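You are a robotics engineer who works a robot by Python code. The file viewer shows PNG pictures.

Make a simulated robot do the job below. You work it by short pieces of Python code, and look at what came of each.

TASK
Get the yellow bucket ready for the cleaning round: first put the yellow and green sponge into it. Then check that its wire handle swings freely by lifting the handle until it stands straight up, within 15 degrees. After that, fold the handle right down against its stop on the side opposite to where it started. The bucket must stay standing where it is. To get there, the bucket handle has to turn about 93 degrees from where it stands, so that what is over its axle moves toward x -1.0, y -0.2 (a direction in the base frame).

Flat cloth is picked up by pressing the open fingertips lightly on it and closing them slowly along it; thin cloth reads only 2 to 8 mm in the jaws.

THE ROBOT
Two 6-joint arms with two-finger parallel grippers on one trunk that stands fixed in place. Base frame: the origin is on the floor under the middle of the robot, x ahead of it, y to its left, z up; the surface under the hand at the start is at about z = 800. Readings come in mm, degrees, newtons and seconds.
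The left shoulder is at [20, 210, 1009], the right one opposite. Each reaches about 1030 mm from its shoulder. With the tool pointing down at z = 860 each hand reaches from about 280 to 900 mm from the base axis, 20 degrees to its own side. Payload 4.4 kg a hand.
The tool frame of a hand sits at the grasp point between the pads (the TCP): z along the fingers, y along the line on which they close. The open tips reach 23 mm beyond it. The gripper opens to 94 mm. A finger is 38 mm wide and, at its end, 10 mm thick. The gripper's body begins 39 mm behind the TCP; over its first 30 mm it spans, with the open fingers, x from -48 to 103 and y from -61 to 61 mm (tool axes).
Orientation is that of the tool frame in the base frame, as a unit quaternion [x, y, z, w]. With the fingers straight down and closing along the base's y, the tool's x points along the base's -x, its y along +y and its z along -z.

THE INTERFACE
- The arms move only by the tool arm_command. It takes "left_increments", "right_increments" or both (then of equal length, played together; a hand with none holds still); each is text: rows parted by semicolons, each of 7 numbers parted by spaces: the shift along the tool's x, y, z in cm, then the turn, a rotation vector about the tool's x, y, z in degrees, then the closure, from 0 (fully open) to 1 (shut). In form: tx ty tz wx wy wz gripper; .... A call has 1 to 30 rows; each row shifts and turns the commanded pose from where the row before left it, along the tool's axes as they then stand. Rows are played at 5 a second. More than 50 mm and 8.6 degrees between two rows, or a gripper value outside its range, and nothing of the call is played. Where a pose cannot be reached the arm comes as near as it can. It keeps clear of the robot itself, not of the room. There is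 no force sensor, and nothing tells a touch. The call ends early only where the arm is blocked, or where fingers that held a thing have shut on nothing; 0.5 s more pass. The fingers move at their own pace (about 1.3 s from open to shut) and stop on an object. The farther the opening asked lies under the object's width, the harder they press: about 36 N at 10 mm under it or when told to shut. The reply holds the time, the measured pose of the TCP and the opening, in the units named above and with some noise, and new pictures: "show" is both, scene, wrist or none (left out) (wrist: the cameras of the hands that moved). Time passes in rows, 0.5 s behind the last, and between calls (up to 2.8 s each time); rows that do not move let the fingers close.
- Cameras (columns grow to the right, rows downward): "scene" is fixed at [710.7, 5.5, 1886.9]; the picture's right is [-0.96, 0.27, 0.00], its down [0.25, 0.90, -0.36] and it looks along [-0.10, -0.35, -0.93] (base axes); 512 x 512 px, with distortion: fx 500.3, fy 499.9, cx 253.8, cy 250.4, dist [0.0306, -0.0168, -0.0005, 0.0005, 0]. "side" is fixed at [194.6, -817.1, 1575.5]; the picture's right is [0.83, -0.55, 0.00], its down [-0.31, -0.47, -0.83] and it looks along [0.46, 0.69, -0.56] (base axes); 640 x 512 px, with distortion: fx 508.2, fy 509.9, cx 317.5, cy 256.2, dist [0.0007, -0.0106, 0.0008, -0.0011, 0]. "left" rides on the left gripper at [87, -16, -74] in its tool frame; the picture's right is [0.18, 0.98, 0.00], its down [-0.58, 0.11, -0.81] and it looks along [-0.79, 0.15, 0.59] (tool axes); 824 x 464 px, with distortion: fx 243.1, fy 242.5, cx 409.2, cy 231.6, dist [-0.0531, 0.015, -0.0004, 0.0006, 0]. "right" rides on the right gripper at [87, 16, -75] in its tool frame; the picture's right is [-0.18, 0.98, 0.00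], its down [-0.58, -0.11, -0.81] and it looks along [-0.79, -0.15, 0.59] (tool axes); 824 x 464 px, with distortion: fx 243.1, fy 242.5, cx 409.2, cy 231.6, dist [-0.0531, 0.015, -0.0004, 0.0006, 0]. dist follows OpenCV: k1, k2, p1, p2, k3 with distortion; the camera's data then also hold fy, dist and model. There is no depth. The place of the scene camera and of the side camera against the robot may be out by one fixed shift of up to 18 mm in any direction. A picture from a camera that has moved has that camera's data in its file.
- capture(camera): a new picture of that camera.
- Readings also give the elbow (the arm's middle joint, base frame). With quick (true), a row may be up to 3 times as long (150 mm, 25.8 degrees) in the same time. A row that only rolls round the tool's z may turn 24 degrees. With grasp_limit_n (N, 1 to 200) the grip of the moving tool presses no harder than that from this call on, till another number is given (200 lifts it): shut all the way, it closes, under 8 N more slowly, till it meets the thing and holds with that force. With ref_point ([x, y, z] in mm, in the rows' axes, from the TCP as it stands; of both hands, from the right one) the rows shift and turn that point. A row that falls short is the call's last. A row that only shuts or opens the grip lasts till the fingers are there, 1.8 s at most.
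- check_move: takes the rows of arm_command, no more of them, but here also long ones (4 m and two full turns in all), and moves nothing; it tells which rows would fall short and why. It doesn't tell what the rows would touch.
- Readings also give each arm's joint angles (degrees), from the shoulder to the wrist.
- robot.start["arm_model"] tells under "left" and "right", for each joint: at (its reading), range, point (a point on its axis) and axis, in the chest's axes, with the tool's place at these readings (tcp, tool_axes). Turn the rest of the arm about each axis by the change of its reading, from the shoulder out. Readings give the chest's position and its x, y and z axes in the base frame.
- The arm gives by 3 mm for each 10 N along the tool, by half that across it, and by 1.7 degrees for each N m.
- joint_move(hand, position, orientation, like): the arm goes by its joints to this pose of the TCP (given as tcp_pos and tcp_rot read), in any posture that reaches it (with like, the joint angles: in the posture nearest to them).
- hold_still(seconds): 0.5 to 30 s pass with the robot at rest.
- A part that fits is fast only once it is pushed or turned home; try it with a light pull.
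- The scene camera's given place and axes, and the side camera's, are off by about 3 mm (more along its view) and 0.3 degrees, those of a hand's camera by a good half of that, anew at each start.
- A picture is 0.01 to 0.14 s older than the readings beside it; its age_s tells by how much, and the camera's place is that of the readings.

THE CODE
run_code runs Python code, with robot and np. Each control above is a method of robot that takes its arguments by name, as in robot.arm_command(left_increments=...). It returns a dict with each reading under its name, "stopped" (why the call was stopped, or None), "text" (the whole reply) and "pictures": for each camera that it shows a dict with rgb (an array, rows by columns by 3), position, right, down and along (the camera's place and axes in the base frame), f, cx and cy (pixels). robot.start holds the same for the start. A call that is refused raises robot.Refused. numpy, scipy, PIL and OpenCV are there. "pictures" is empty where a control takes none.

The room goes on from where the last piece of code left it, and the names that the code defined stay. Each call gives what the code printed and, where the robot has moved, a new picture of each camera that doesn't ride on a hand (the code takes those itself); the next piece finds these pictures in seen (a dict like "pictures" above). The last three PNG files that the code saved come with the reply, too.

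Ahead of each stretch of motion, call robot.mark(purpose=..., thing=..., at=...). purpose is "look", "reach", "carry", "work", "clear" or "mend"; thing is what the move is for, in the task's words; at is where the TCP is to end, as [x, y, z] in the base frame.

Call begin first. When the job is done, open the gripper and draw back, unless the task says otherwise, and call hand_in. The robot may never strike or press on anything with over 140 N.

Request:
begin()

```text
The code runs in /workdir/runs/start0.
clock: 0.0
left_tcp_pos: [448.9, -12.8, 1355.2]
left_tcp_rot: [0.19, 0.982, 0.0, 0.001]
left_width: 94.0
left_joint angles: [-49.0, 20.1, 0.0, 80.1, -13.0, 95.0, 27.7]
left_elbow: [151.7, 213.1, 1461.6]
right_tcp_pos: [402.6, -458.2, 1374.0]
right_tcp_rot: [0.19, 0.982, 0.0, 0.0]
right_width: 93.9
right_joint angles: [-2.8, -2.0, 0.0, 82.5, -20.3, 99.7, 21.3]
right_elbow: [44.7, -368.6, 1450.6]
chest position: [0.7, 0.2, 1010.0]
chest axes: [[1.0, 0.0, 0.0], [0.0, 1.0, 0.0], [0.0, 0.0, 1.0]]
at 0 s; pictures: scene, side
```

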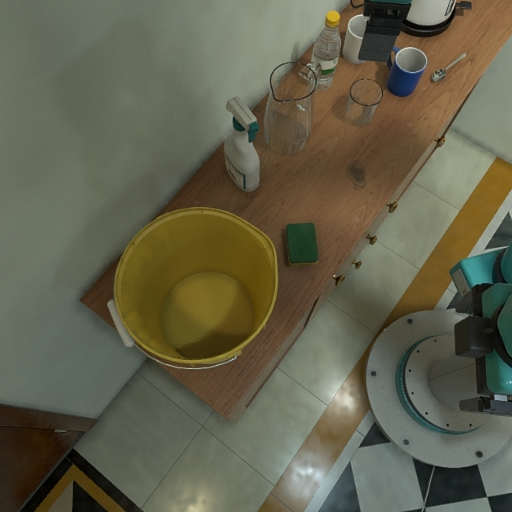

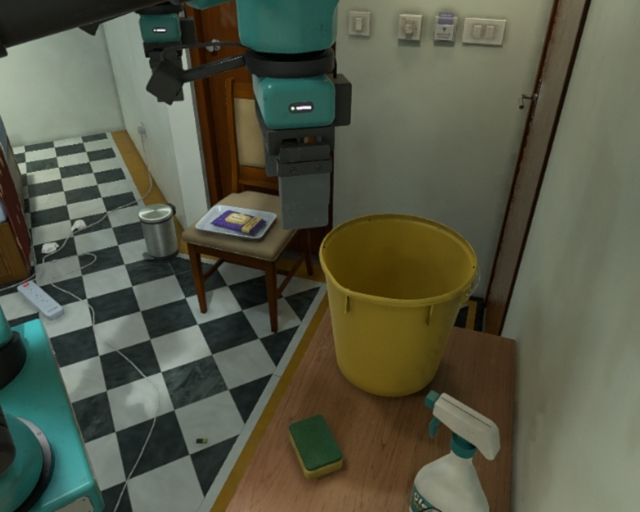

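```python
from PIL import Image
import cv2, json
print(robot.start.keys())
print(robot.start['arm_model'])
P=robot.start['pictures']
for k,v in P.items():
    print(k,{a:b for a,b in v.items() if a!='rgb'})
def crop(p,box,s,name):
    im=Image.fromarray(p['rgb']).crop(box); im=im.resize((im.width*s,im.height*s),Image.BICUBIC); im.save(name)
crop(P['scene'],(70,180,350,400),4,'a.png')
L=robot.capture(camera='left'); R=robot.capture(camera='right')
print(L['text'])
pl=L['pictures']['left']; pr=R['pictures']['right']
print({a:b for a,b in pl.items() if a!='rgb'})
Image.fromarray(np.vstack([pl['rgb'],pr['rgb']])).save('b.png')
crop(P['side'],(270,190,520,500),4,'c.png')
```

```text
dict_keys(['stopped', 'text', 'clock', 'left_tcp_pos', 'left_tcp_rot', 'left_width', 'left_joint angles', 'left_elbow', 'right_tcp_pos', 'right_tcp_rot', 'right_width', 'right_joint angles', 'right_elbow', 'chest position', 'chest axes', 'pictures', 'arm_model'])
{'left': {'at': [-49.02, 20.15, 0.0, 80.11, -13.05, 95.01, 27.7], 'range': [[-129.0, 129.0], [-84.0, 118.0], [0.0, 0.0], [2.0, 147.0], [-164.0, 164.0], [-115.0, 115.0], [-172.0, 172.0]], 'point': [[20.0, 148.4, -167.7], [20.0, 209.6, 0.0], [51.7, 220.5, 136.2], [150.9, 213.8, 450.8], [232.2, 132.5, 500.9], [448.5, -12.9, 522.9], [448.5, -12.9, 452.9]], 'axis': [[0.0, 0.3429, 0.9394], [0.7549, 0.6161, -0.2249], [0.0, 0.0, 0.0], [0.7549, 0.6161, -0.2249], [-0.6454, 0.7589, -0.0874], [0.7618, 0.6478, 0.0], [-0.0001, 0.0, 1.0]], 'slides': [False, False, False, False, False, False, False], 'tcp': [448.5, -12.9, 345.9], 'tool_axes': [[-0.9277, 0.3734, -0.0001], [0.3734, 0.9277, 0.0], [0.0001, 0.0, -1.0]]}, 'right': {'at': [-2.77, -1.96, 0.0, 82.52, -20.32, 99.73, 21.29], 'range': [[-129.0, 129.0], [-84.0, 118.0], [0.0, 0.0], [2.0, 147.0], [-164.0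, 164.0], [-115.0, 115.0], [-172.0, 172.0]], 'point': [[20.0, -148.4, -167.7], [20.0, -209.6, 0.0], [15.2, -257.9, 131.6], [45.0, -369.2, 440.7], [155.1, -384.7, 498.8], [402.4, -458.3, 541.7], [402.5, -458.2, 471.7]], 'axis': [[0.0, 0.3429, -0.9394], [-0.0483, 0.9383, 0.3425], [0.0, 0.0, 0.0], [-0.0483, 0.9383, 0.3425], [0.9853, -0.0115, 0.1704], [0.0116, 0.9999, 0.0003], [0.0014, 0.0003, -1.0]], 'slides': [False, False, False, False, False, False, False], 'tcp': [402.7, -458.2, 364.7], 'tool_axes': [[-0.9275, 0.3738, -0.0012], [0.3738, 0.9275, 0.0008], [0.0014, 0.0003, -1.0]]}}
scene {'position': array([ 710.7,    5.5, 1886.9]), 'right': array([-0.9625,  0.2711,  0.    ]), 'down': array([ 0.2531,  0.8984, -0.3589]), 'along': array([-0.0973, -0.3455, -0.9334]), 'f': 500.3, 'cx': 253.8, 'cy': 250.4, 'fy': 499.9, 'dist': array([ 0.0306, -0.0168, -0.0005,  0.0005,  0.    ]), 'model': 'radial', 'age_s': 0.051}
right {'position': array([ 327.5, -410.6, 1448.6]), 'right': array([5.381e-01, 8.429e-01, 4.000e-04]), 'down': array([ 0.4979, -0.3182,  0.8068]), 'along': array([ 0.6802, -0.434 , -0.5908]), 'f': 243.1, 'cx': 409.2, 'cy': 231.6, 'fy': 242.5, 'dist': array([-0.0531,  0.015 , -0.0004,  0.0006,  0.    ]), 'model': 'radial', 'age_s': 0.048}
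left {'position': array([ 362.2,    3.8, 1428.9]), 'right': array([ 1.956e-01,  9.807e-01, -7.000e-04]), 'down': array([ 0.5799, -0.115 ,  0.8065]), 'along': array([ 0.7909, -0.1582, -0.5912]), 'f': 243.1, 'cx': 409.2, 'cy': 231.6, 'fy': 242.5, 'dist': array([-0.0531,  0.015 , -0.0004,  0.0006,  0.    ]), 'model': 'radial', 'age_s': 0.033}
side {'position': array([ 194.6, -817.1, 1575.5]), 'right': array([ 0.8321, -0.5546,  0.    ]), 'down': array([-0.3122, -0.4685, -0.8265]), 'along': array([ 0.4583,  0.6878, -0.5629]), 'f': 508.2, 'cx': 317.5, 'cy': 256.2, 'fy': 509.9, 'dist': array([ 0.0007, -0.0106,  0.0008, -0.0011,  0.    ]), 'model': 'radial', 'age_s': 0.083}
taken
{'position': array([ 362.2,    3.8, 1428.9]), 'right': array([ 1.956e-01,  9.807e-01, -7.000e-04]), 'down': array([ 0.5799, -0.115 ,  0.8065]), 'along': array([ 0.7909, -0.1582, -0.5912]), 'f': 243.1, 'cx': 409.2, 'cy': 231.6, 'fy': 242.5, 'dist': array([-0.0531,  0.015 , -0.0004,  0.0006,  0.    ]), 'model': 'radial', 'age_s': 0.033}
at 0 s; pictures: a.png, b.png, c.png
```

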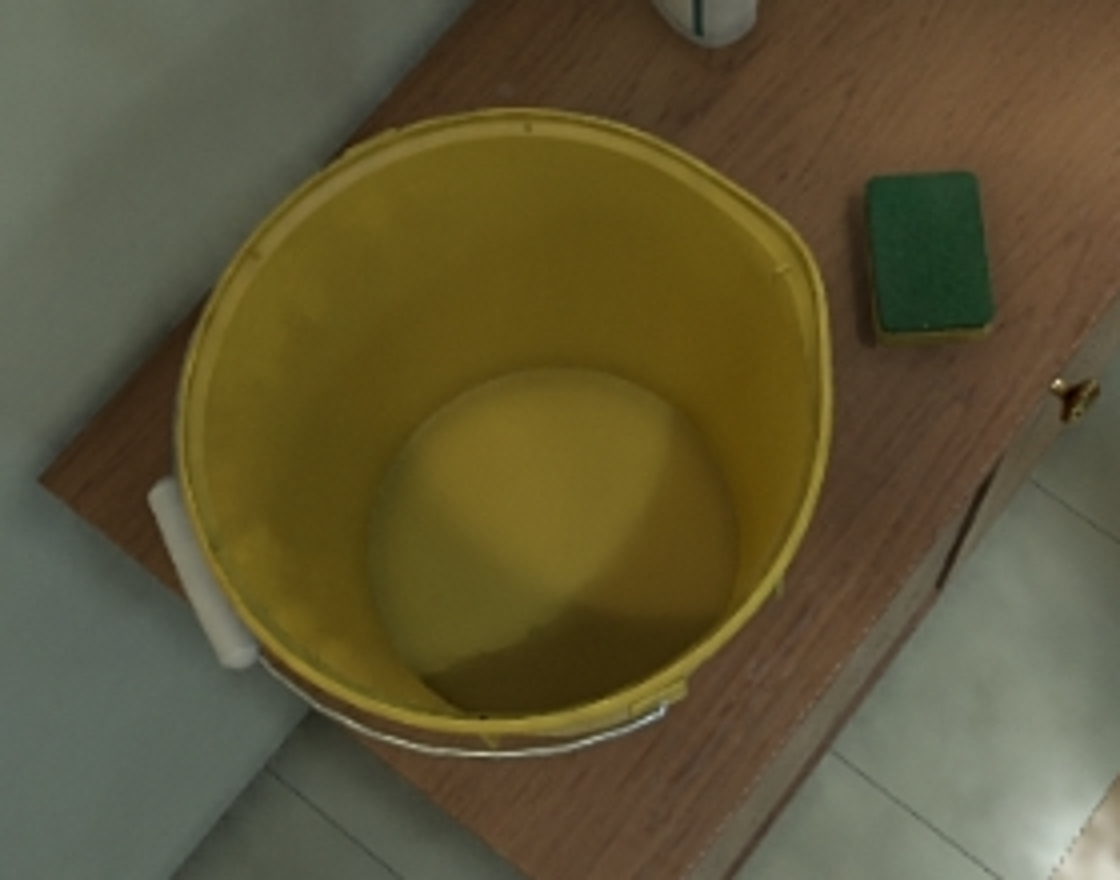

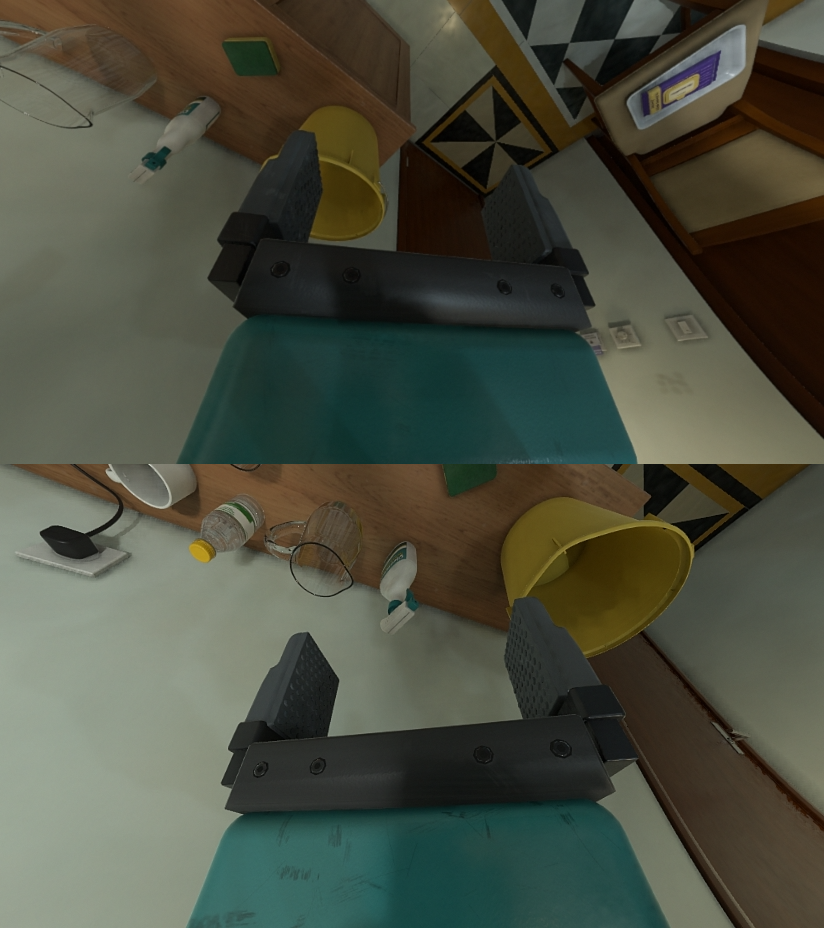

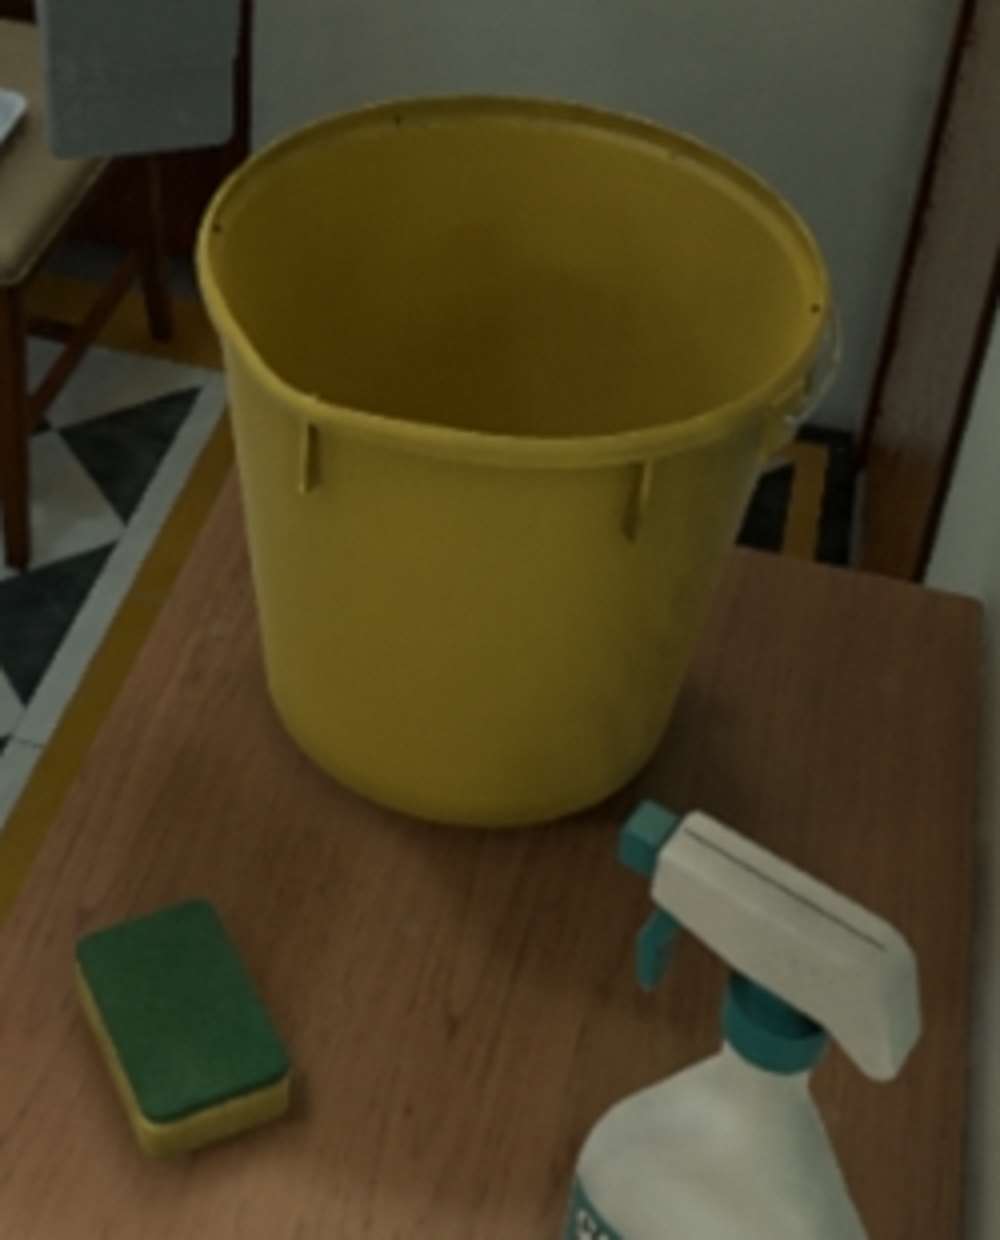

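```python
from scipy.spatial.transform import Rotation as Rot
from scipy.optimize import least_squares
def K(p): return np.array([[p['f'],0,p['cx']],[0,p['fy'],p['cy']],[0,0,1.]])
def RM(p):
    M=np.array([p['right'],p['down'],p['along']],float)
    U,_,Vt=np.linalg.svd(M); return U@Vt
def ray(p,u,v):
    n=cv2.undistortPointsIter(np.array([[[u,v]]],float),K(p),np.array(p['dist'],float),None,None,(3,100,1e-9))[0,0]
    d=RM(p).T@np.array([n[0],n[1],1.]); return np.array(p['position'],float),d/np.linalg.norm(d)
def proj(p,X):
    X=np.atleast_2d(X).astype(float); Xc=(X-p['position'])@RM(p).T
    uv,_=cv2.projectPoints(Xc,np.zeros(3),np.zeros(3),K(p),np.array(p['dist'],float)); return uv[:,0]
def onz(p,u,v,z):
    o,d=ray(p,u,v); return o+d*(z-o[2])/d[2]
def tri(*obs):
    A=np.zeros((3,3));b=np.zeros(3);rs=[]
    for p,u,v in obs:
        o,d=ray(p,u,v); M=np.eye(3)-np.outer(d,d); A+=M;b+=M@o; rs.append((o,M))
    X=np.linalg.solve(A,b); return X,[round(float(np.linalg.norm(M@(X-o))),1) for o,M in rs]
np.set_printoptions(precision=1,suppress=True)
sc=P['scene']; sd=P['side']
def A(x,y): return (sc,70+(x+.5)/4-.5,180+(y+.5)/4-.5)
def C(x,y): return (sd,270+(x+.5)/4-.5,190+(y+.5)/4-.5)
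# sponge corners (top)
for a,c in [((866,176),(295,1075)),((975,169),(150,1125)),((995,325),(73,940)),((880,335),(208,895))]:
    print(tri(A(*a),C(*c)))
# rim marks
print('marks')
print(tri(A(484,717),C(398,120)))
print(tri(A(216,548),C(672,153)))
print(tri(A(254,255),C(815,308)))
print(tri(A(783,270),C(313,398)))
print('table corner',tri(A(39,481),C(985,600)))
crop(pl,(200,20,420,260),5,'a.png')
crop(pr,(420,0,720,220),4,'b.png')
crop(sc,(95,270,255,385),8,'c.png')
```

```text
(array([ 509.8, -425.2,  836.5]), [2.5, 2.5])
(array([ 448.3, -411.9,  837.7]), [2.8, 2.8])
(array([ 467.6, -318.8,  837.2]), [2.2, 2.2])
(array([ 530.6, -330.7,  835.8]), [2.5, 2.5])
marks
(array([ 772.1, -143. , 1064.1]), [3.4, 3.4])
(array([ 864.1, -241.4, 1064. ]), [3.4, 3.4])
(array([ 824.6, -368.2, 1062.2]), [3.2, 3.2])
(array([ 601.9, -298.8, 1063.1]), [1.8, 1.8])
table corner (array([1001.4, -384.2,  808.2]), [1.6, 1.6])
at 0 s; pictures: a.png, b.png, c.png
```

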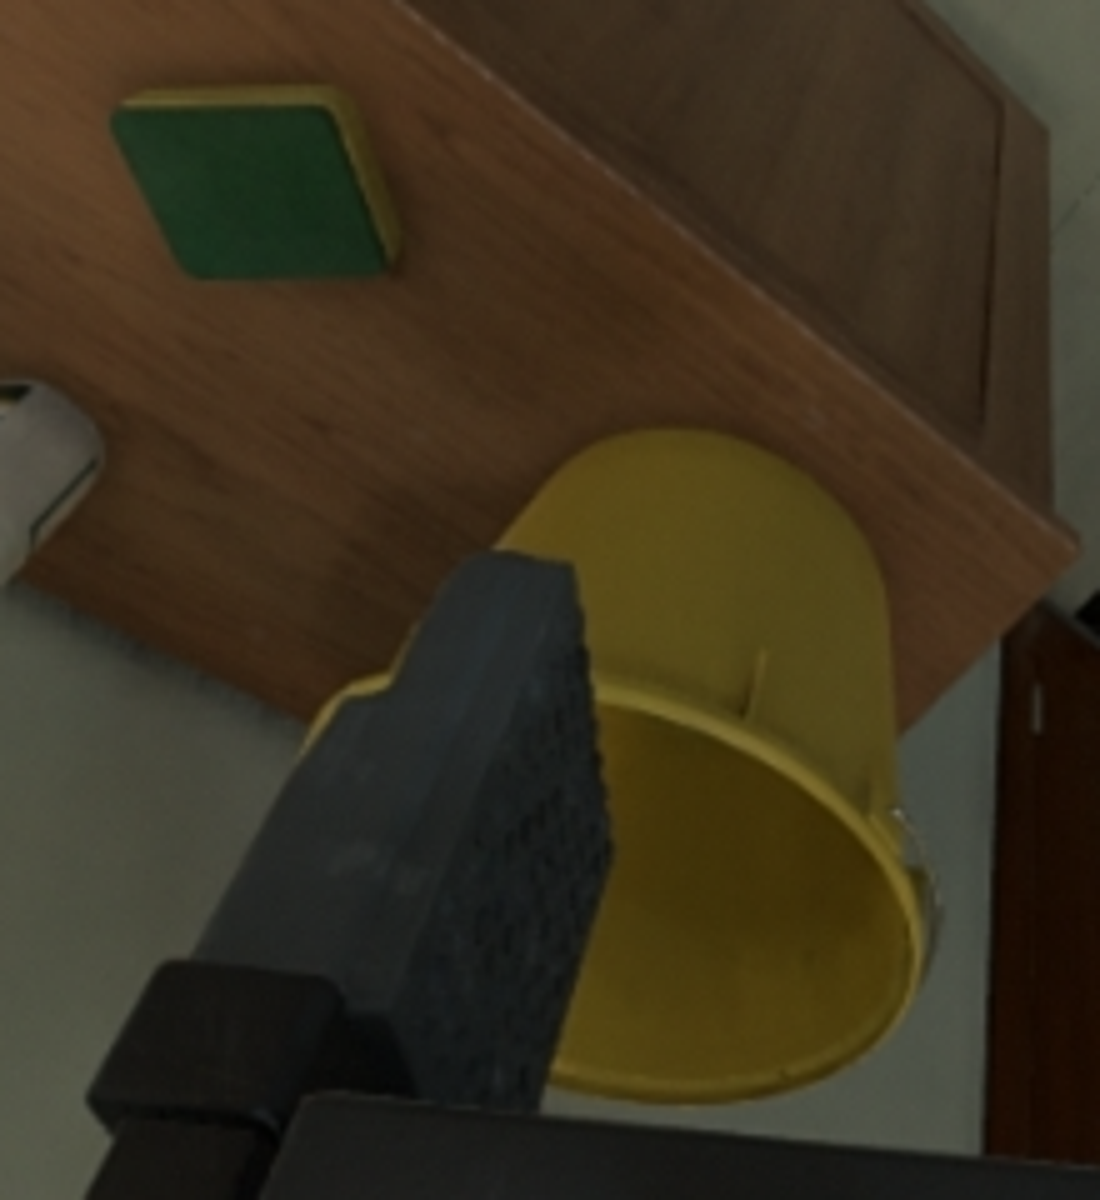

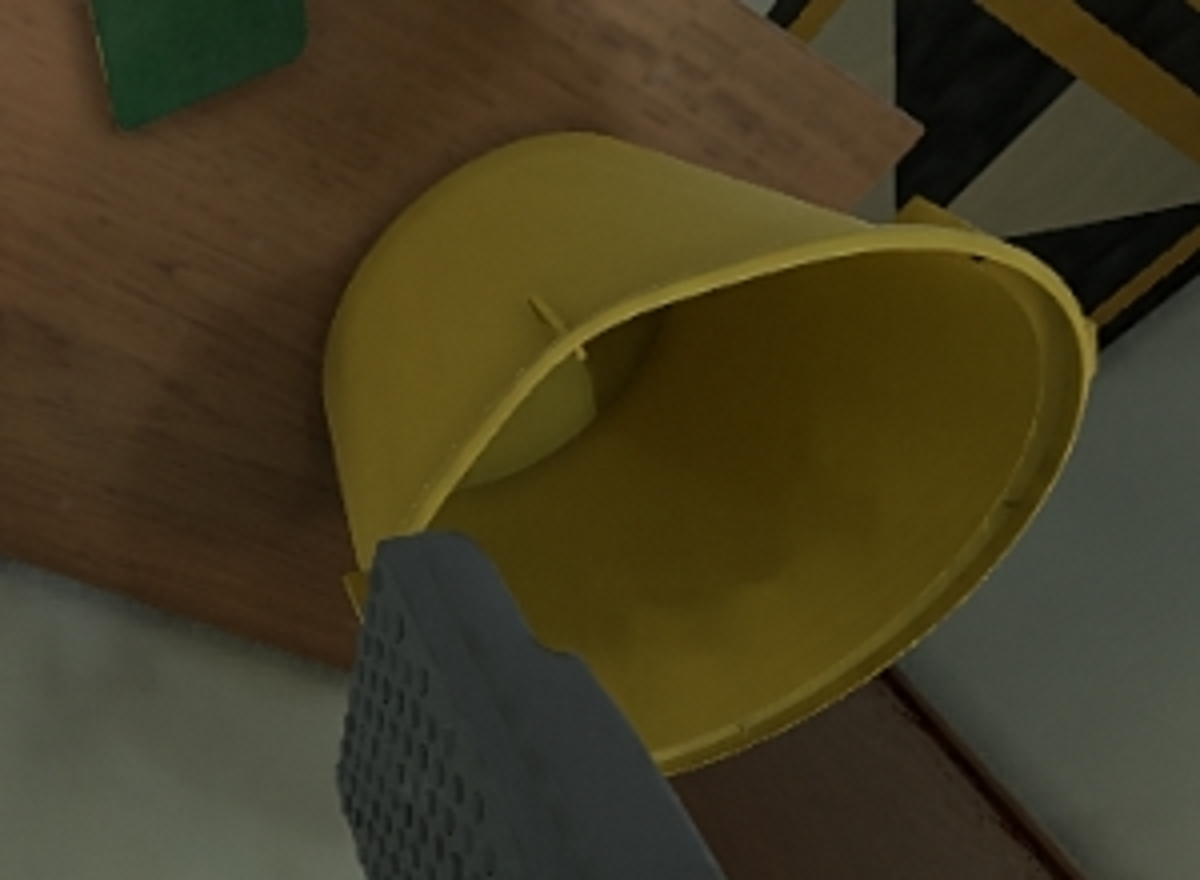

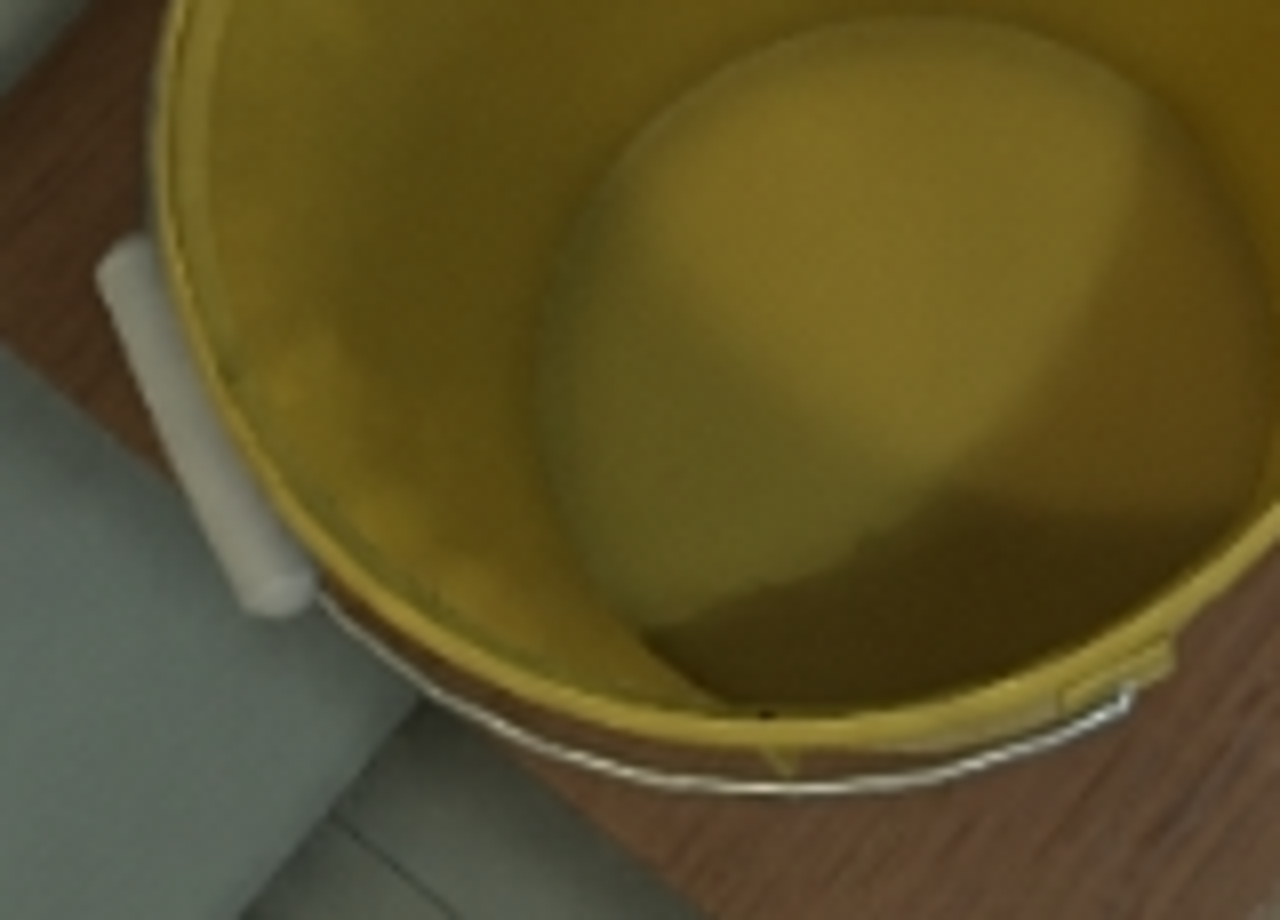

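```python
def Lc(x,y): return (pl,200+(x+.5)/5-.5,20+(y+.5)/5-.5)
def Rc(x,y): return (pr,420+(x+.5)/4-.5,(y+.5)/4-.5)
obs={
's1':[A(866,176),C(295,1075),Lc(190,282),Rc(117,135)],
's2':[A(975,169),C(150,1125),Lc(108,108)],
's3':[A(995,325),C(73,940),Lc(330,105)],
's4':[A(880,335),C(208,895),Lc(392,275),Rc(309,57)],
'm1':[A(484,717),C(398,120),Rc(1010,504)],
'm2':[A(216,548),C(672,153),Rc(740,730),Lc(785,1075)],
'm3':[A(254,255),C(815,308)],
'm5':[A(783,270),C(313,398),Rc(580,353)],
'm6':[C(217,228),Rc(978,259)],
'tc1':[A(39,481),C(985,600)],
'tc2':[(sc,231,419.5),Lc(1082,545),Rc(925,130)],
}
cams=[sc,sd,pl,pr]
def adj(p,t,r):
    q=dict(p); R_=Rot.from_rotvec(np.radians(r))
    q['position']=p['position']+t
    for k in('right','down','along'): q[k]=R_.apply(p[k])
    return q
def bundle(obs,cams):
    keys=list(obs); X0=np.array([tri(*obs[k])[0] for k in keys]); n=len(cams)
    def mk(x):
        sh=x[:3]; return [adj(c,x[3+6*i:6+6*i]+(sh if i<2 else 0),x[6+6*i:9+6*i]) for i,c in enumerate(cams)]
    def f(x):
        cs=mk(x); X=x[3+6*n:].reshape(-1,3); r=[x[:3]/10]
        for i in range(n):
            s=1 if i<2 else .6
            r+= [x[3+6*i:6+6*i]/(2.5*s),x[6+6*i:9+6*i]/(.25*s)]
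        for k,Xk in zip(keys,X):
            for p,u,v in obs[k]:
                i=[j for j in range(n) if cams[j] is p][0]
                r.append((proj(cs[i],Xk)[0]-[u,v])/.5)
        return np.concatenate(r)
    s=least_squares(f,np.r_[np.zeros(3+6*n),X0.ravel()])
    return s,mk(s.x),dict(zip(keys,s.x[3+6*n:].reshape(-1,3)))
s,cs,X=bundle(obs,cams)
np.set_printoptions(precision=2,suppress=True)
print(s.cost,s.x[:3],s.x[3:27].reshape(4,6)); print(s.fun[27:])
for k in X: print(k,X[k])
```

```text
24.028166970936343 [-11.44   4.81 -11.42] [[-1.83  1.83 -2.15 -0.25 -0.01 -0.17]
 [ 1.12 -1.53  1.44  0.08 -0.06 -0.15]
 [-0.14  0.23  1.31  0.05 -0.09 -0.15]
 [ 0.4  -0.34 -1.06  0.04  0.1   0.12]]
[-0.14  0.29  0.58 -0.23 -0.66 -1.96  0.84  1.02  0.52  0.94  0.15  0.18
 -0.56  0.53  0.33 -0.21 -0.4   0.29  0.27  0.62  0.61 -1.03 -0.    0.15
  1.09  0.    0.1   0.22  1.58  1.25 -0.23 -0.4  -0.98  1.43  0.53  0.69
  0.65  0.29  0.17 -0.34 -0.72  0.97  0.41  0.23  0.44 -0.12 -1.11 -0.43
 -0.71 -0.1  -0.04 -0.37  0.46 -0.39 -0.16 -0.43 -0.72 -0.43 -0.77  0.24
 -1.98 -1.41  0.71  0.42  0.26 -1.78]
s1 [ 498.67 -421.61  829.71]
s2 [ 437.06 -407.64  829.86]
s3 [ 456.28 -315.54  830.51]
s4 [ 518.64 -328.33  830.21]
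m1 [ 759.87 -139.8  1056.69]
m2 [ 851.85 -239.17 1055.66]
m3 [ 811.93 -365.73 1054.28]
m5 [ 590.75 -295.5  1055.21]
m6 [ 630.85 -169.42 1055.33]
tc1 [ 987.41 -382.71  802.49]
tc2 [731.33 -50.09 802.29]
at 0 s; pictures: none, as the robot has not moved
```

```python
SC,SD,PL,PR=cs
camx=s.x.copy()
def fixs(p): return adj(p,camx[:3]+camx[3:6],camx[6:9])
def fixd(p): return adj(p,camx[:3]+camx[9:12],camx[12:15])
# average several pictures for less grain
def avg(cam,n=8):
    ps=[robot.capture(camera=cam)['pictures'][cam] for _ in range(n)]
    q=dict(ps[0]); q['rgb']=np.mean([p['rgb'] for p in ps],0).astype(np.uint8)
    for k in ('position','right','down','along'): q[k]=np.mean([p[k] for p in ps],0)
    return q
S0=fixs(avg('scene')); D0=fixd(avg('side')); L0=dict(PL); L0['rgb']=avg('left')['rgb']; R0=dict(PR); R0['rgb']=avg('right')['rgb']
def crop(p,box,s,name=None,pts=None,g=0.7,lines=None):
    a=(255*(p['rgb']/255.)**g).astype(np.uint8)
    im=Image.fromarray(a).crop(box); im=im.resize((im.width*s,im.height*s),Image.BICUBIC); a=np.array(im)
    def tr(X): return (proj(p,X)-box[:2]+.5)*s-.5
    if pts is not None:
        for q in tr(pts): cv2.circle(a,(int(round(q[0])),int(round(q[1]))),2,(255,0,0),-1)
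    if lines is not None:
        for l in lines: cv2.polylines(a,[np.round(tr(l)).astype(np.int32)],False,(0,255,255),1,cv2.LINE_AA)
    if name: Image.fromarray(a).save(name)
    return a
a=crop(S0,(215,335,260,380),12); b=crop(D0,(445,260,490,305),12); c=crop(L0,(355,170,400,215),12); d=crop(S0,(140,195,185,240),12)
Image.fromarray(np.vstack([np.hstack([a,b]),np.hstack([c,d])])).save('a.png')
crop(S0,(95,270,165,370),12,'b.png')
```

```text
at 0 s; pictures: a.png, b.png
```

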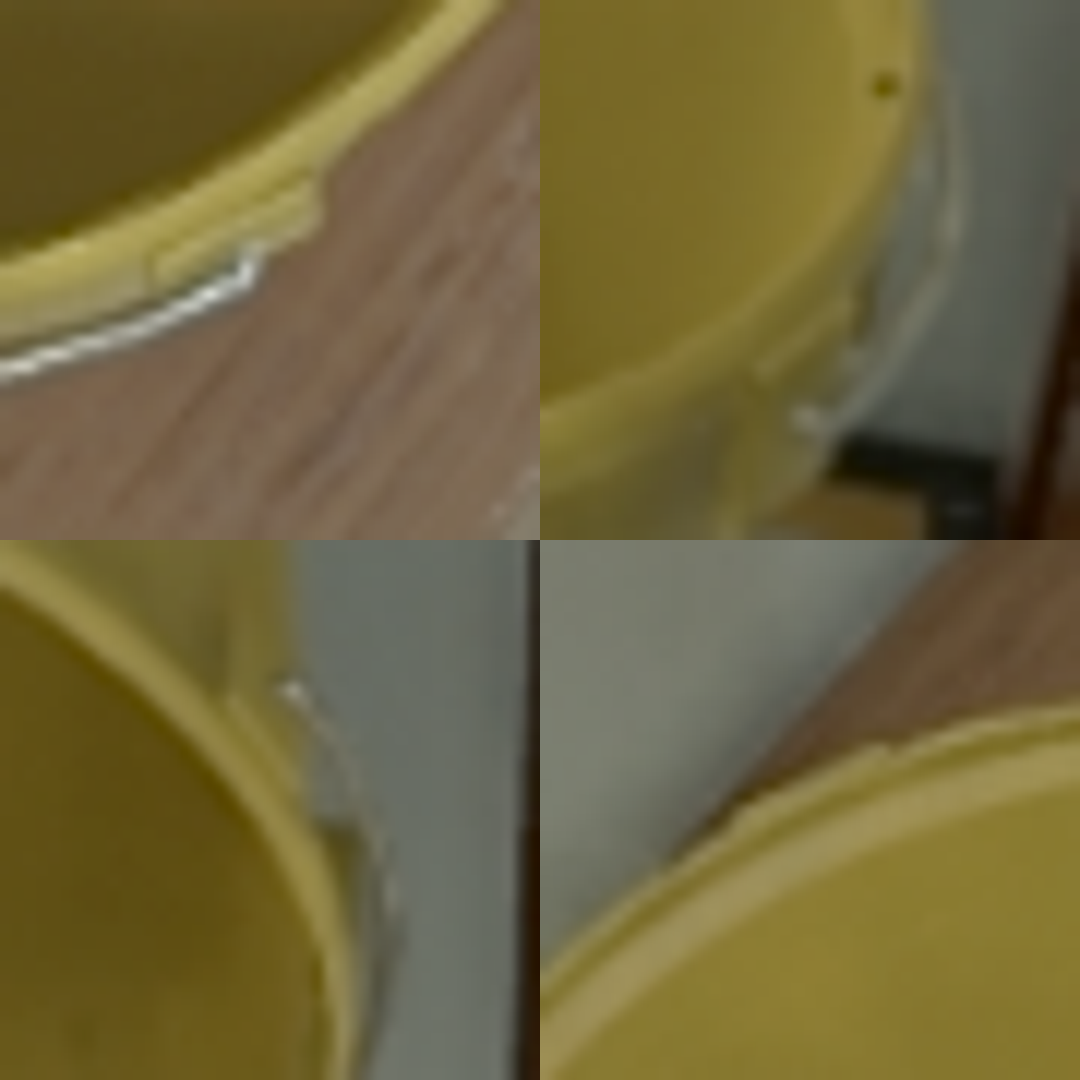

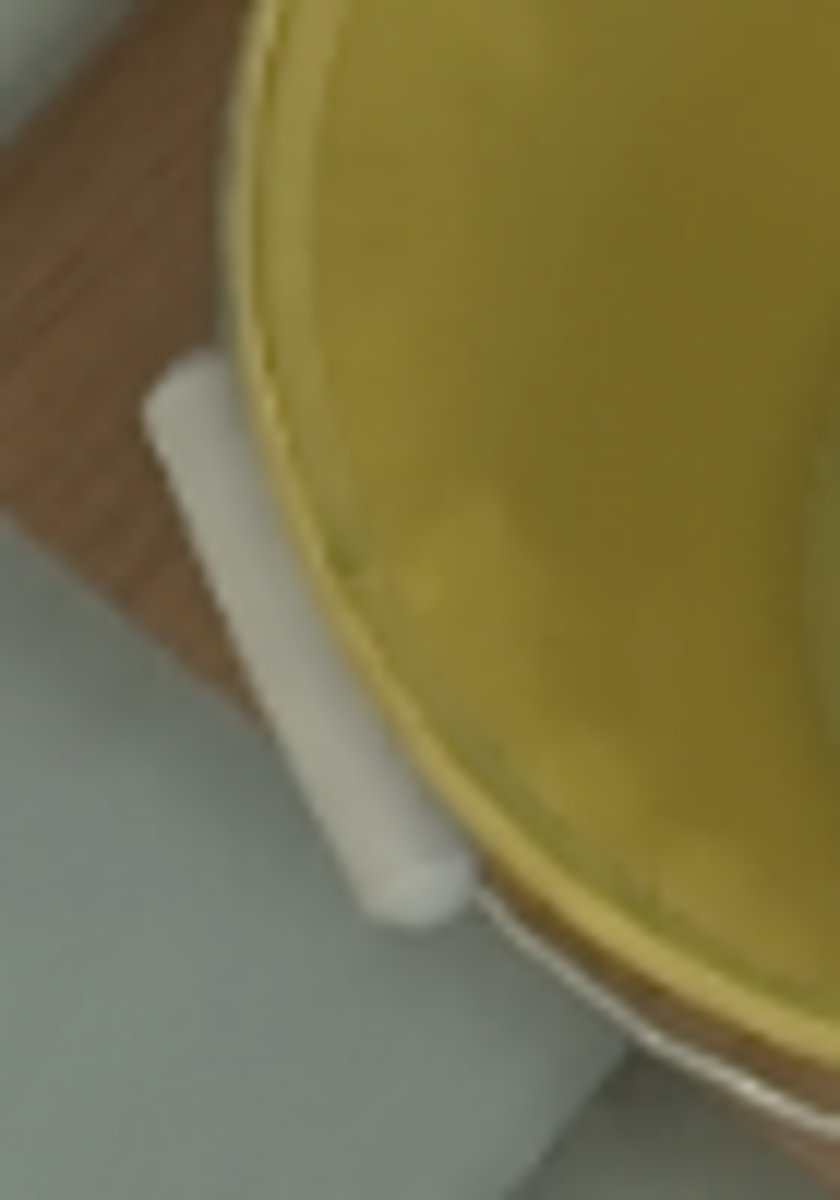

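```python
def px(p,box,s,x,y): return (p,box[0]+(x+.5)/s-.5,box[1]+(y+.5)/s-.5)
e1,r=tri(px(S0,(215,335),12,250,280),px(L0,(355,170),12,295,688-540)); print(e1,r)
Cb=np.array([721.3,-267.4,0]); ang=np.radians(12.5); u=np.array([np.cos(ang),np.sin(ang),0]); ax=np.array([-np.sin(ang),np.cos(ang),0]); Z=np.array([0,0,1.])
def loc(X): return np.array([(X-Cb)@u,(X-Cb)@ax,X[2]])
def onplane(p,uu,vv,P0,n):
    o,d=ray(p,uu,vv); return o+d*((P0-o)@n)/(d@n)
print(loc(e1))
print(loc(onplane(*px(D0,(445,260),12,822-540,428),Cb,u)))
print(loc(onplane(*px(L0,(355,170),12,295,688-540),Cb,u)))
for k in X:
    if k[0]=='m': l=loc(X[k]); print(k,l,np.degrees(np.arctan2(l[1],l[0])),np.hypot(l[0],l[1]))
for z in (990,1000,1010,1020,1030,1040):
    print(z,loc(onz(*px(S0,(95,270),12,425,890),z)),loc(onz(*px(S0,(95,270),12,195,385),z)))
t=np.linspace(0,2*np.pi,90)[:,None]
circ=lambda r,z: Cb+r*(np.cos(t)*u+np.sin(t)*ax)+z*Z
th=np.linspace(0,np.pi,40)[:,None]
def hd(phi): return np.sin(np.radians(phi))*u+np.cos(np.radians(phi))*Z
def wire(phi,za=1037,W=150,H=160): return Cb+za*Z+W*np.cos(th)*ax+H*np.sin(th)*hd(phi)
ls=[circ(140,1063),wire(93),circ(102,802)]
crop(S0,(90,190,300,390),5,'a.png',lines=ls);crop(D0,(300,200,500,410),5,'b.png',lines=ls);crop(L0,(280,90,410,250),7,'c.png',lines=ls)
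```

```text
[ 690.77 -125.47 1046.65] [1.0, 1.0]
[   0.91  145.17 1046.65]
[  -0.   -144.95 1045.77]
[  -0.    144.63 1047.49]
m1 [  65.28  116.22 1056.69] 60.67983247729682 133.29926090380988
m2 [ 133.57   -0.7  1055.66] -0.2987751415473749 133.5697303527742
m3 [  67.2  -115.61 1054.28] -59.8329545405153 133.7225735817145
m5 [-133.53    0.82 1055.21] 179.64640706614682 133.53657868206932
m6 [ -67.1   115.24 1055.33] 120.21175128919133 133.3510373920719
990 [150.74  26.51 990.  ] [151.02 -60.76 990.  ]
1000 [ 149.46   29.36 1000.  ] [ 149.73  -56.93 1000.  ]
1010 [ 148.17   32.21 1010.  ] [ 148.44  -53.09 1010.  ]
1020 [ 146.89   35.06 1020.  ] [ 147.15  -49.25 1020.  ]
1030 [ 145.6    37.91 1030.  ] [ 145.86  -45.42 1030.  ]
1040 [ 144.32   40.75 1040.  ] [ 144.58  -41.58 1040.  ]
at 0 s; pictures: a.png, b.png, c.png
```

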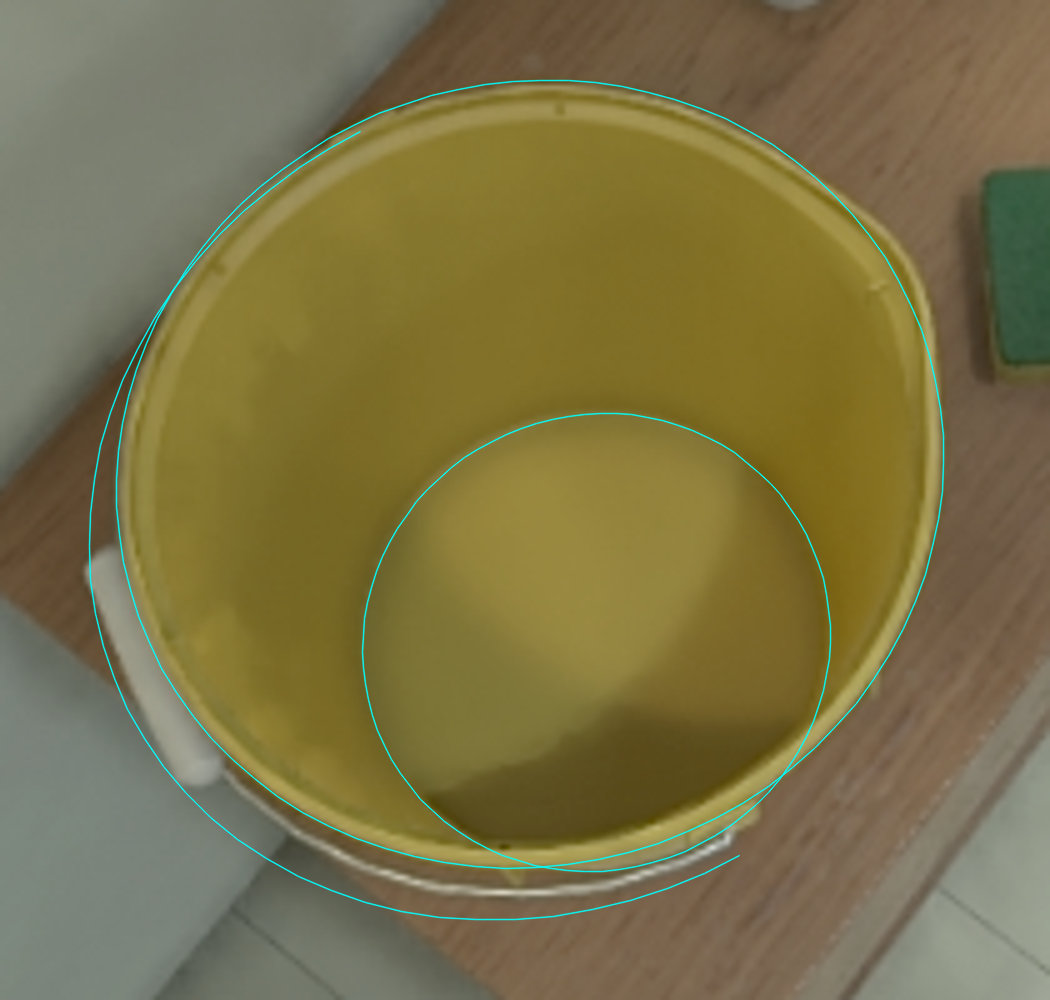

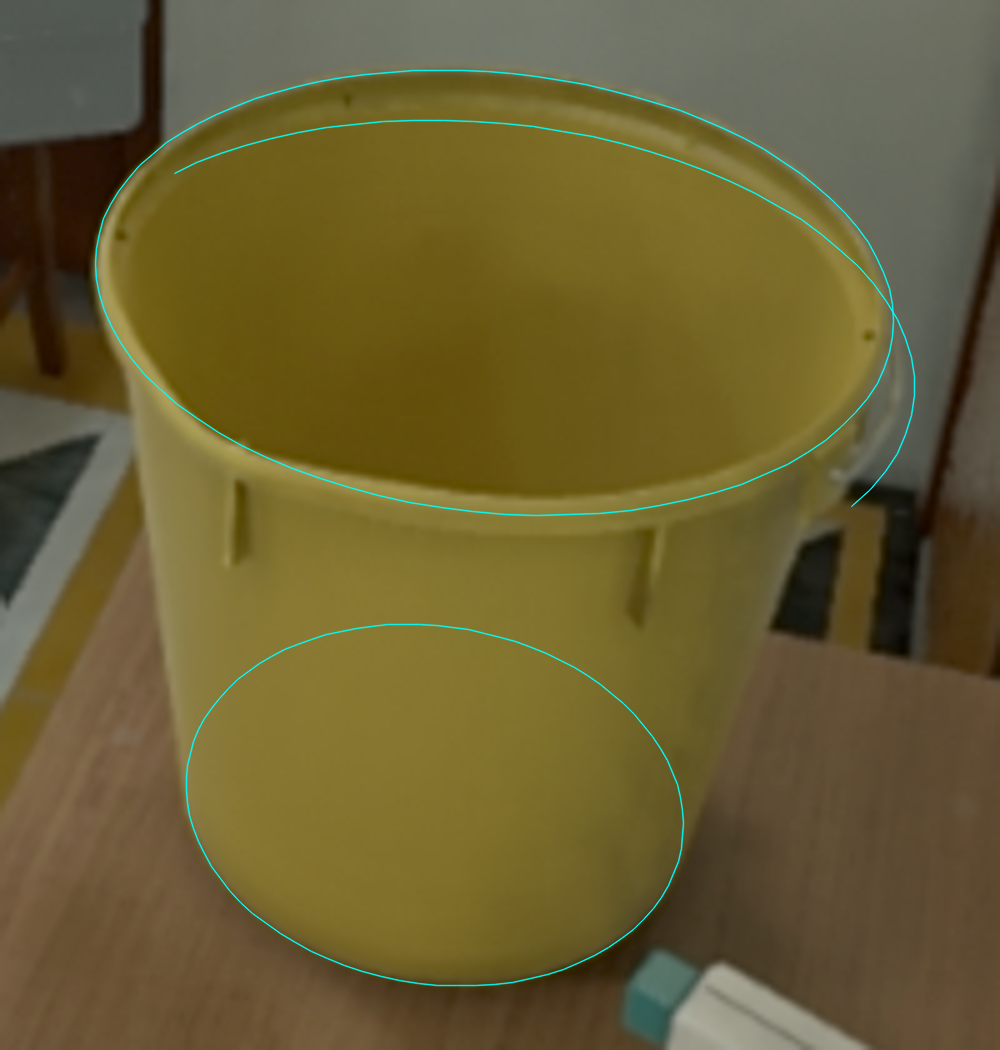

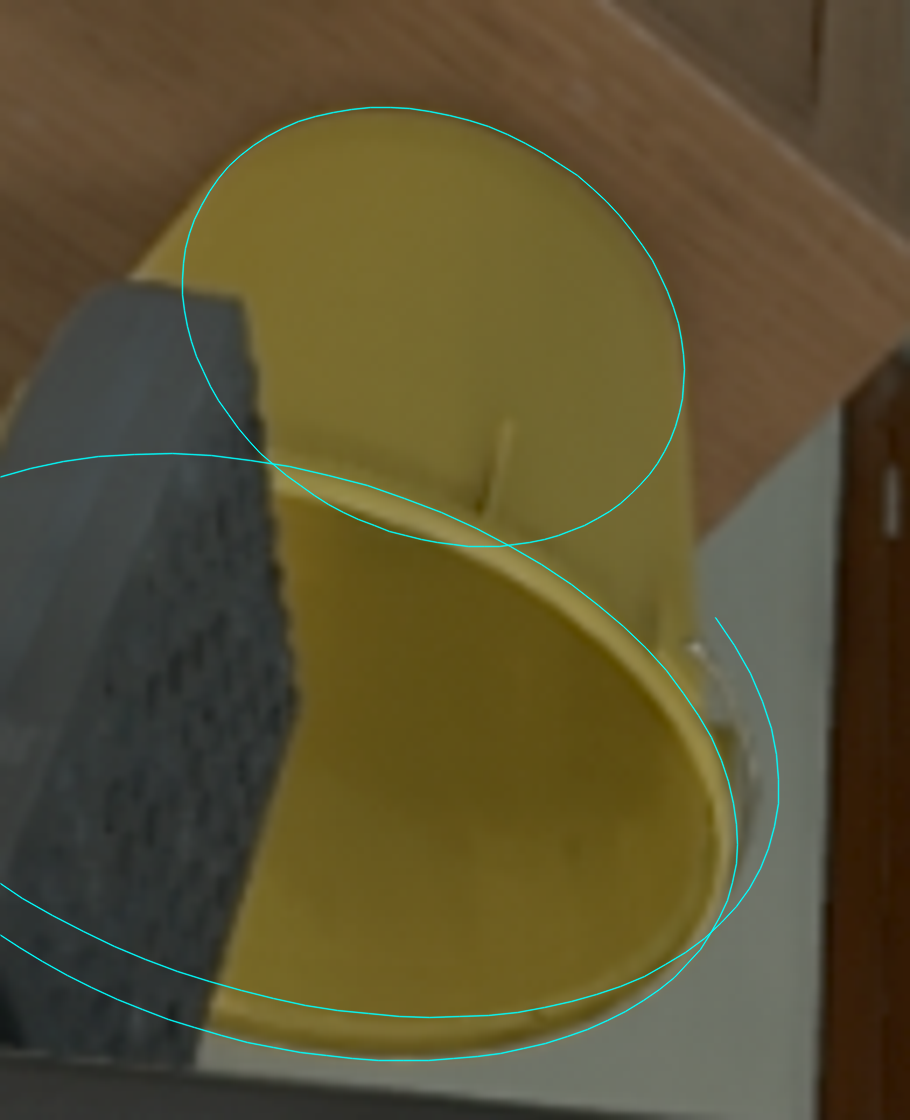

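```python
AM=robot.start['arm_model']; CH=np.array(robot.start['chest position'])
def fk(h,q):
    m=AM[h]; R_=np.eye(3); t_=np.zeros(3); pts=[];axs=[]
    for i in range(7):
        p=np.array(m['point'][i]); a=np.array(m['axis'][i])
        pts.append(R_@p+t_+CH); axs.append(R_@a)
        if np.linalg.norm(a)>0:
            Ri=Rot.from_rotvec(a/np.linalg.norm(a)*np.radians(q[i]-m['at'][i])).as_matrix()
            t_=t_+R_@(p-Ri@p); R_=R_@Ri
    return R_@np.array(m['tcp'])+t_+CH, R_@np.array(m['tool_axes']).T, np.array(pts),np.array(axs)
idx=[0,1,3,4,5,6]
def ik(h,p,Rm,q0):
    rg=np.array(AM[h]['range'])[idx]
    def full(x): q=np.zeros(7); q[idx]=x; return q
    def f(x):
        a,b,_,_=fk(h,full(x)); return np.r_[a-p,200*Rot.from_matrix(b@Rm.T).as_rotvec()]
    s=least_squares(f,np.clip(np.array(q0,float)[idx],rg[:,0]+.01,rg[:,1]-.01),bounds=(rg[:,0],rg[:,1]))
    return full(s.x),np.linalg.norm(s.fun)
def frame(z,y):
    z=np.array(z,float);z/=np.linalg.norm(z); y=np.array(y,float); y=y-z*(y@z); y/=np.linalg.norm(y); return np.c_[np.cross(y,z),y,z]
qR=robot.start['right_joint angles']; qL=robot.start['left_joint angles']
np.set_printoptions(precision=1,suppress=True,linewidth=160)
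Rs=frame([0,0,-1],[0.978,-0.207,0])
q,e=ik('right',np.array([477.7,-368.3,828]),Rs,qR); print(q,e); print(fk('right',q)[2])
for z in (950,900,870,840):
    q,e=ik('right',np.array([735,-300,z]),Rs,q); a,b,pts,axs=fk('right',q); print(z,q,e,pts[3:6],axs[4]*100,axs[5]*100)
# handle swing with left arm
za=1046.5
for psi in (0,20,35,50,70):
  for sg in (1,-1):
    q=np.array(qL); out=[]
    for phi in (93,60,30,0,-30,-60,-93):
        r=hd(phi); tz=-ax*np.cos(np.radians(psi))-r*np.sin(np.radians(psi))
        Rm=frame(tz,sg*np.cross(r,ax))
        q,e=ik('left',Cb+za*Z+160*r+45*ax,Rm,q); out.append((phi,q,round(e,1)))
    print('psi',psi,'sg',sg,'x.r',round(Rm[:,0]@r,2))
    for o in out: print('   ',*o)
crop(D0,(0,0,400,250),3,'a.png')
```

```text
[ 14.3  31.4   0.  132.6 -62.   22.1 146.9] 1.4518982298696274e-13
[[  20.7 -148.2  842.3]
 [  20.7 -209.4 1010. ]
 [  91.6 -267.5 1116.2]
 [ 291.  -403.7 1340.9]
 [ 360.8 -385.2 1238.3]
 [ 477.8 -368.3 1005. ]
 [ 477.7 -368.2  935. ]]
950 [ -1.6  46.5   0.   77.7 -23.7  58.6 116.5] 1.5356802977542995e-12 [[ 388.1 -300.  1287.7]
 [ 509.2 -285.6 1258.1]
 [ 735.  -300.  1127. ]] [ 82.7  21.4 -52.1] [-25.1  96.8  -0. ]
900 [ -0.1  49.5   0.   79.7 -25.2  53.7 117.7] 5.643643828684745e-13 [[ 402.7 -302.  1266.5]
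 [ 520.6 -286.9 1226.2]
 [ 735.  -300.  1077. ]] [ 77.6  21.8 -59.2] [-27.1  96.3  -0. ]
870 [  0.7  51.4   0.   80.4 -26.2  50.9 118.4] 2.513106974579724e-13 [[ 411.9 -303.  1251.9]
 [ 527.5 -287.6 1205.7]
 [ 735.  -300.  1047. ]] [ 74.4  22.  -63. ] [-28.4  95.9  -0. ]
840 [  1.6  53.6   0.   80.9 -27.3  48.3 119.2] 6.475225654018585e-13 [[ 421.1 -303.8 1236. ]
 [ 534.4 -288.3 1184.4]
 [ 735.  -300.  1017. ]] [ 71.3  22.1 -66.5] [-29.7  95.5  -0. ]
psi 0 sg 1 x.r 1.0
    93 [-15.1  78.3   0.   44.2 -92.8 -56.1 -28.2] 0.0
    60 [-17.8  69.8   0.   50.8 -92.9 -53.9 -58.7] 0.0
    30 [-21.9  58.6   0.   67.4 -86.4 -50.5 -95.6] 0.0
    0 [ -26.9   49.2    0.    84.8  -75.8  -47.9 -136.9] 0.0
    -30 [ -30.9   44.4    0.    97.4  -70.3  -47.6 -172. ] 16.8
    -60 [ -30.9   44.4    0.    96.8  -97.6  -41.  -172. ] 96.8
    -93 [ -33.4   46.6    0.    96.5 -130.9  -21.7 -172. ] 163.1
psi 0 sg -1 x.r -1.0
    93 [-17.1  85.9   0.    7.   69.1  60.5   6.5] 0.0
    60 [-19.7  74.3   0.   20.6  69.9  57.3 -27.6] 0.0
    30 [-22.9  61.3   0.   41.3  74.9  52.  -65.5] 0.0
    0 [ -26.2   51.3    0.    60.6   83.2   47.1 -106.7] 0.0
    -30 [ -28.6   45.8    0.    77.3   95.2   44.8 -152.3] 0.0
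    -60 [ -31.6   45.5    0.    82.5   86.5   42.2 -172. ] 46.0
    -93 [ -38.3   47.6    0.    84.    58.7   26.3 -172. ] 121.1
psi 20 sg 1 x.r 0.94
    93 [ -13.1   88.4    0.    21.6 -104.3  -73.2  -12.5] 32.1
    60 [ -15.5   81.1    0.    21.  -116.7  -71.5  -32.7] 22.3
    30 [ -19.5   64.6    0.    45.8 -122.1  -60.5  -63.6] 0.0
    0 [ -25.7   48.3    0.    77.9 -110.2  -38.4 -106.5] 0.0
    -30 [ -35.2   40.4    0.    99.3  -68.   -24.6 -172. ] 4.3
    -60 [ -36.2   40.2    0.   101.9  -92.6  -17.3 -172. ] 88.5
    -93 [ -39.9   49.5    0.   114.3 -164.    53.4 -118.2] 104.3
psi 20 sg -1 x.r -0.94
    93 [-16.   88.1   0.    2.   70.4  74.3   8.2] 43.4
    60 [-20.3  81.3   0.    2.1  57.8  74.7 -13.2] 32.6
    30 [-25.4  76.7   0.    2.   46.6  76.8 -32.7] 6.2
    0 [-31.1  74.2   0.    2.   36.5  79.5 -52.6] 66.8
    -30 [-35.9  74.8   0.    2.   29.5  81.3 -74.7] 139.6
    -60 [ -37.3   78.8    0.     2.    31.3   80.  -104.9] 209.6
    -93 [ -43.3   45.4    0.    90.6   62.4    0.2 -172. ] 118.4
psi 35 sg 1 x.r 0.82
    93 [ -12.7   88.6    0.    21.5 -105.7  -81.9  -12.2] 66.5
    60 [ -15.3   80.4    0.    20.3 -123.   -79.1  -30.6] 55.9
    30 [ -19.6   74.6    0.    18.4 -139.2  -78.3  -45.3] 14.3
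    0 [ -25.5   50.6    0.    65.2 -142.8  -44.6  -76.6] 0.0
    -30 [ -37.    39.3    0.    98.3  -83.5   -8.2 -155.4] 0.0
    -60 [ -37.4   40.5    0.   107.  -164.    25.3  -96.3] 33.1
    -93 [ -39.4   51.9    0.   115.3 -164.    64.4 -114.6] 59.2
psi 35 sg -1 x.r -0.82
    93 [-15.5  88.1   0.    2.   72.1  83.    7.9] 77.6
    60 [-20.8  80.4   0.    2.5  54.   82.9 -12.5] 65.5
    30 [-27.1  74.6   0.    4.6  37.8  82.8 -30.6] 21.8
    0 [-34.1  73.6   0.    2.   22.5  84.8 -45.5] 46.3
    -30 [-40.8  74.7   0.    2.    8.9  84.1 -60.1] 129.0
    -60 [-45.6  79.4   0.    2.   -2.4  79.3 -74.6] 212.6
    -93 [ -47.3   52.5    0.   113.     6.6  -63.8 -109.1] 0.0
psi 50 sg 1 x.r 0.64
    93 [-15.1  84.1   0.   12.5  73.5  89.1 172. ] 120.5
    60 [-21.5  79.7   0.    3.   50.2  90.8 167.1] 98.7
    30 [-28.9  73.6   0.    6.   29.6  89.1 150.3] 50.4
    0 [-36.9  73.8   0.    2.   10.7  90.5 138.8] 23.2
    -30 [-44.7  76.    0.    2.   -7.8  88.5 130.6] 111.5
    -60 [-51.5  83.2   0.    2.  -30.3  83.3 130.6] 199.1
    -93 [-53.9 105.5   0.    2.  -94.1  75.8 172. ] 259.8
psi 50 sg -1 x.r -0.64
    93 [-15.3  88.2   0.    2.   73.7  91.4   7.9] 112.2
    60 [-21.5  79.7   0.    3.   50.2  90.8 -12.9] 98.7
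    30 [-28.9  73.6   0.    6.   29.5  89.1 -29.7] 50.4
    0 [-36.9  73.8   0.    2.   10.7  90.5 -41.2] 23.1
    -30 [-44.7  76.    0.    2.   -7.8  88.5 -49.4] 111.5
    -60 [-51.5  83.2   0.    2.  -30.3  83.3 -49.4] 199.1
    -93 [ -52.6  108.1    0.     2.  -104.8   76.1    4.3] 259.0
psi 70 sg 1 x.r 0.34
    93 [-15.6  85.    0.   10.   71.5 101.2 172. ] 164.8
    60 [-22.9  79.    0.    3.8  44.3 101.2 164.8] 142.5
    30 [-31.5  72.9   0.    7.9  18.3  97.2 148.8] 88.2
    0 [-40.   70.5   0.   11.9  -3.3  93.3 141.4] 7.2
    -30 [-48.1  78.5   0.    2.  -24.8  95.8 139.3] 81.9
    -60 [-54.5  88.1   0.    2.  -51.7  91.8 148.6] 166.6
    -93 [-54.1 106.1   0.    2.  -96.3  88.4 172. ] 215.8
psi 70 sg -1 x.r -0.34
    93 [-15.2  88.6   0.    2.   76.1 102.9   8.7] 158.1
    60 [-22.9  79.    0.    3.8  44.3 101.2 -15.2] 142.6
    30 [-31.5  72.9   0.    7.9  18.3  97.2 -31.2] 88.2
    0 [-40.   70.5   0.   11.9  -3.3  93.3 -38.6] 7.2
    -30 [-48.1  78.5   0.    2.  -24.8  95.8 -40.7] 81.9
    -60 [-54.5  88.1   0.    2.  -51.7  91.8 -31.4] 166.6
    -93 [ -53.   108.5    0.     2.  -104.4   88.7    5.1] 213.0
at 0 s; pictures: a.png
```

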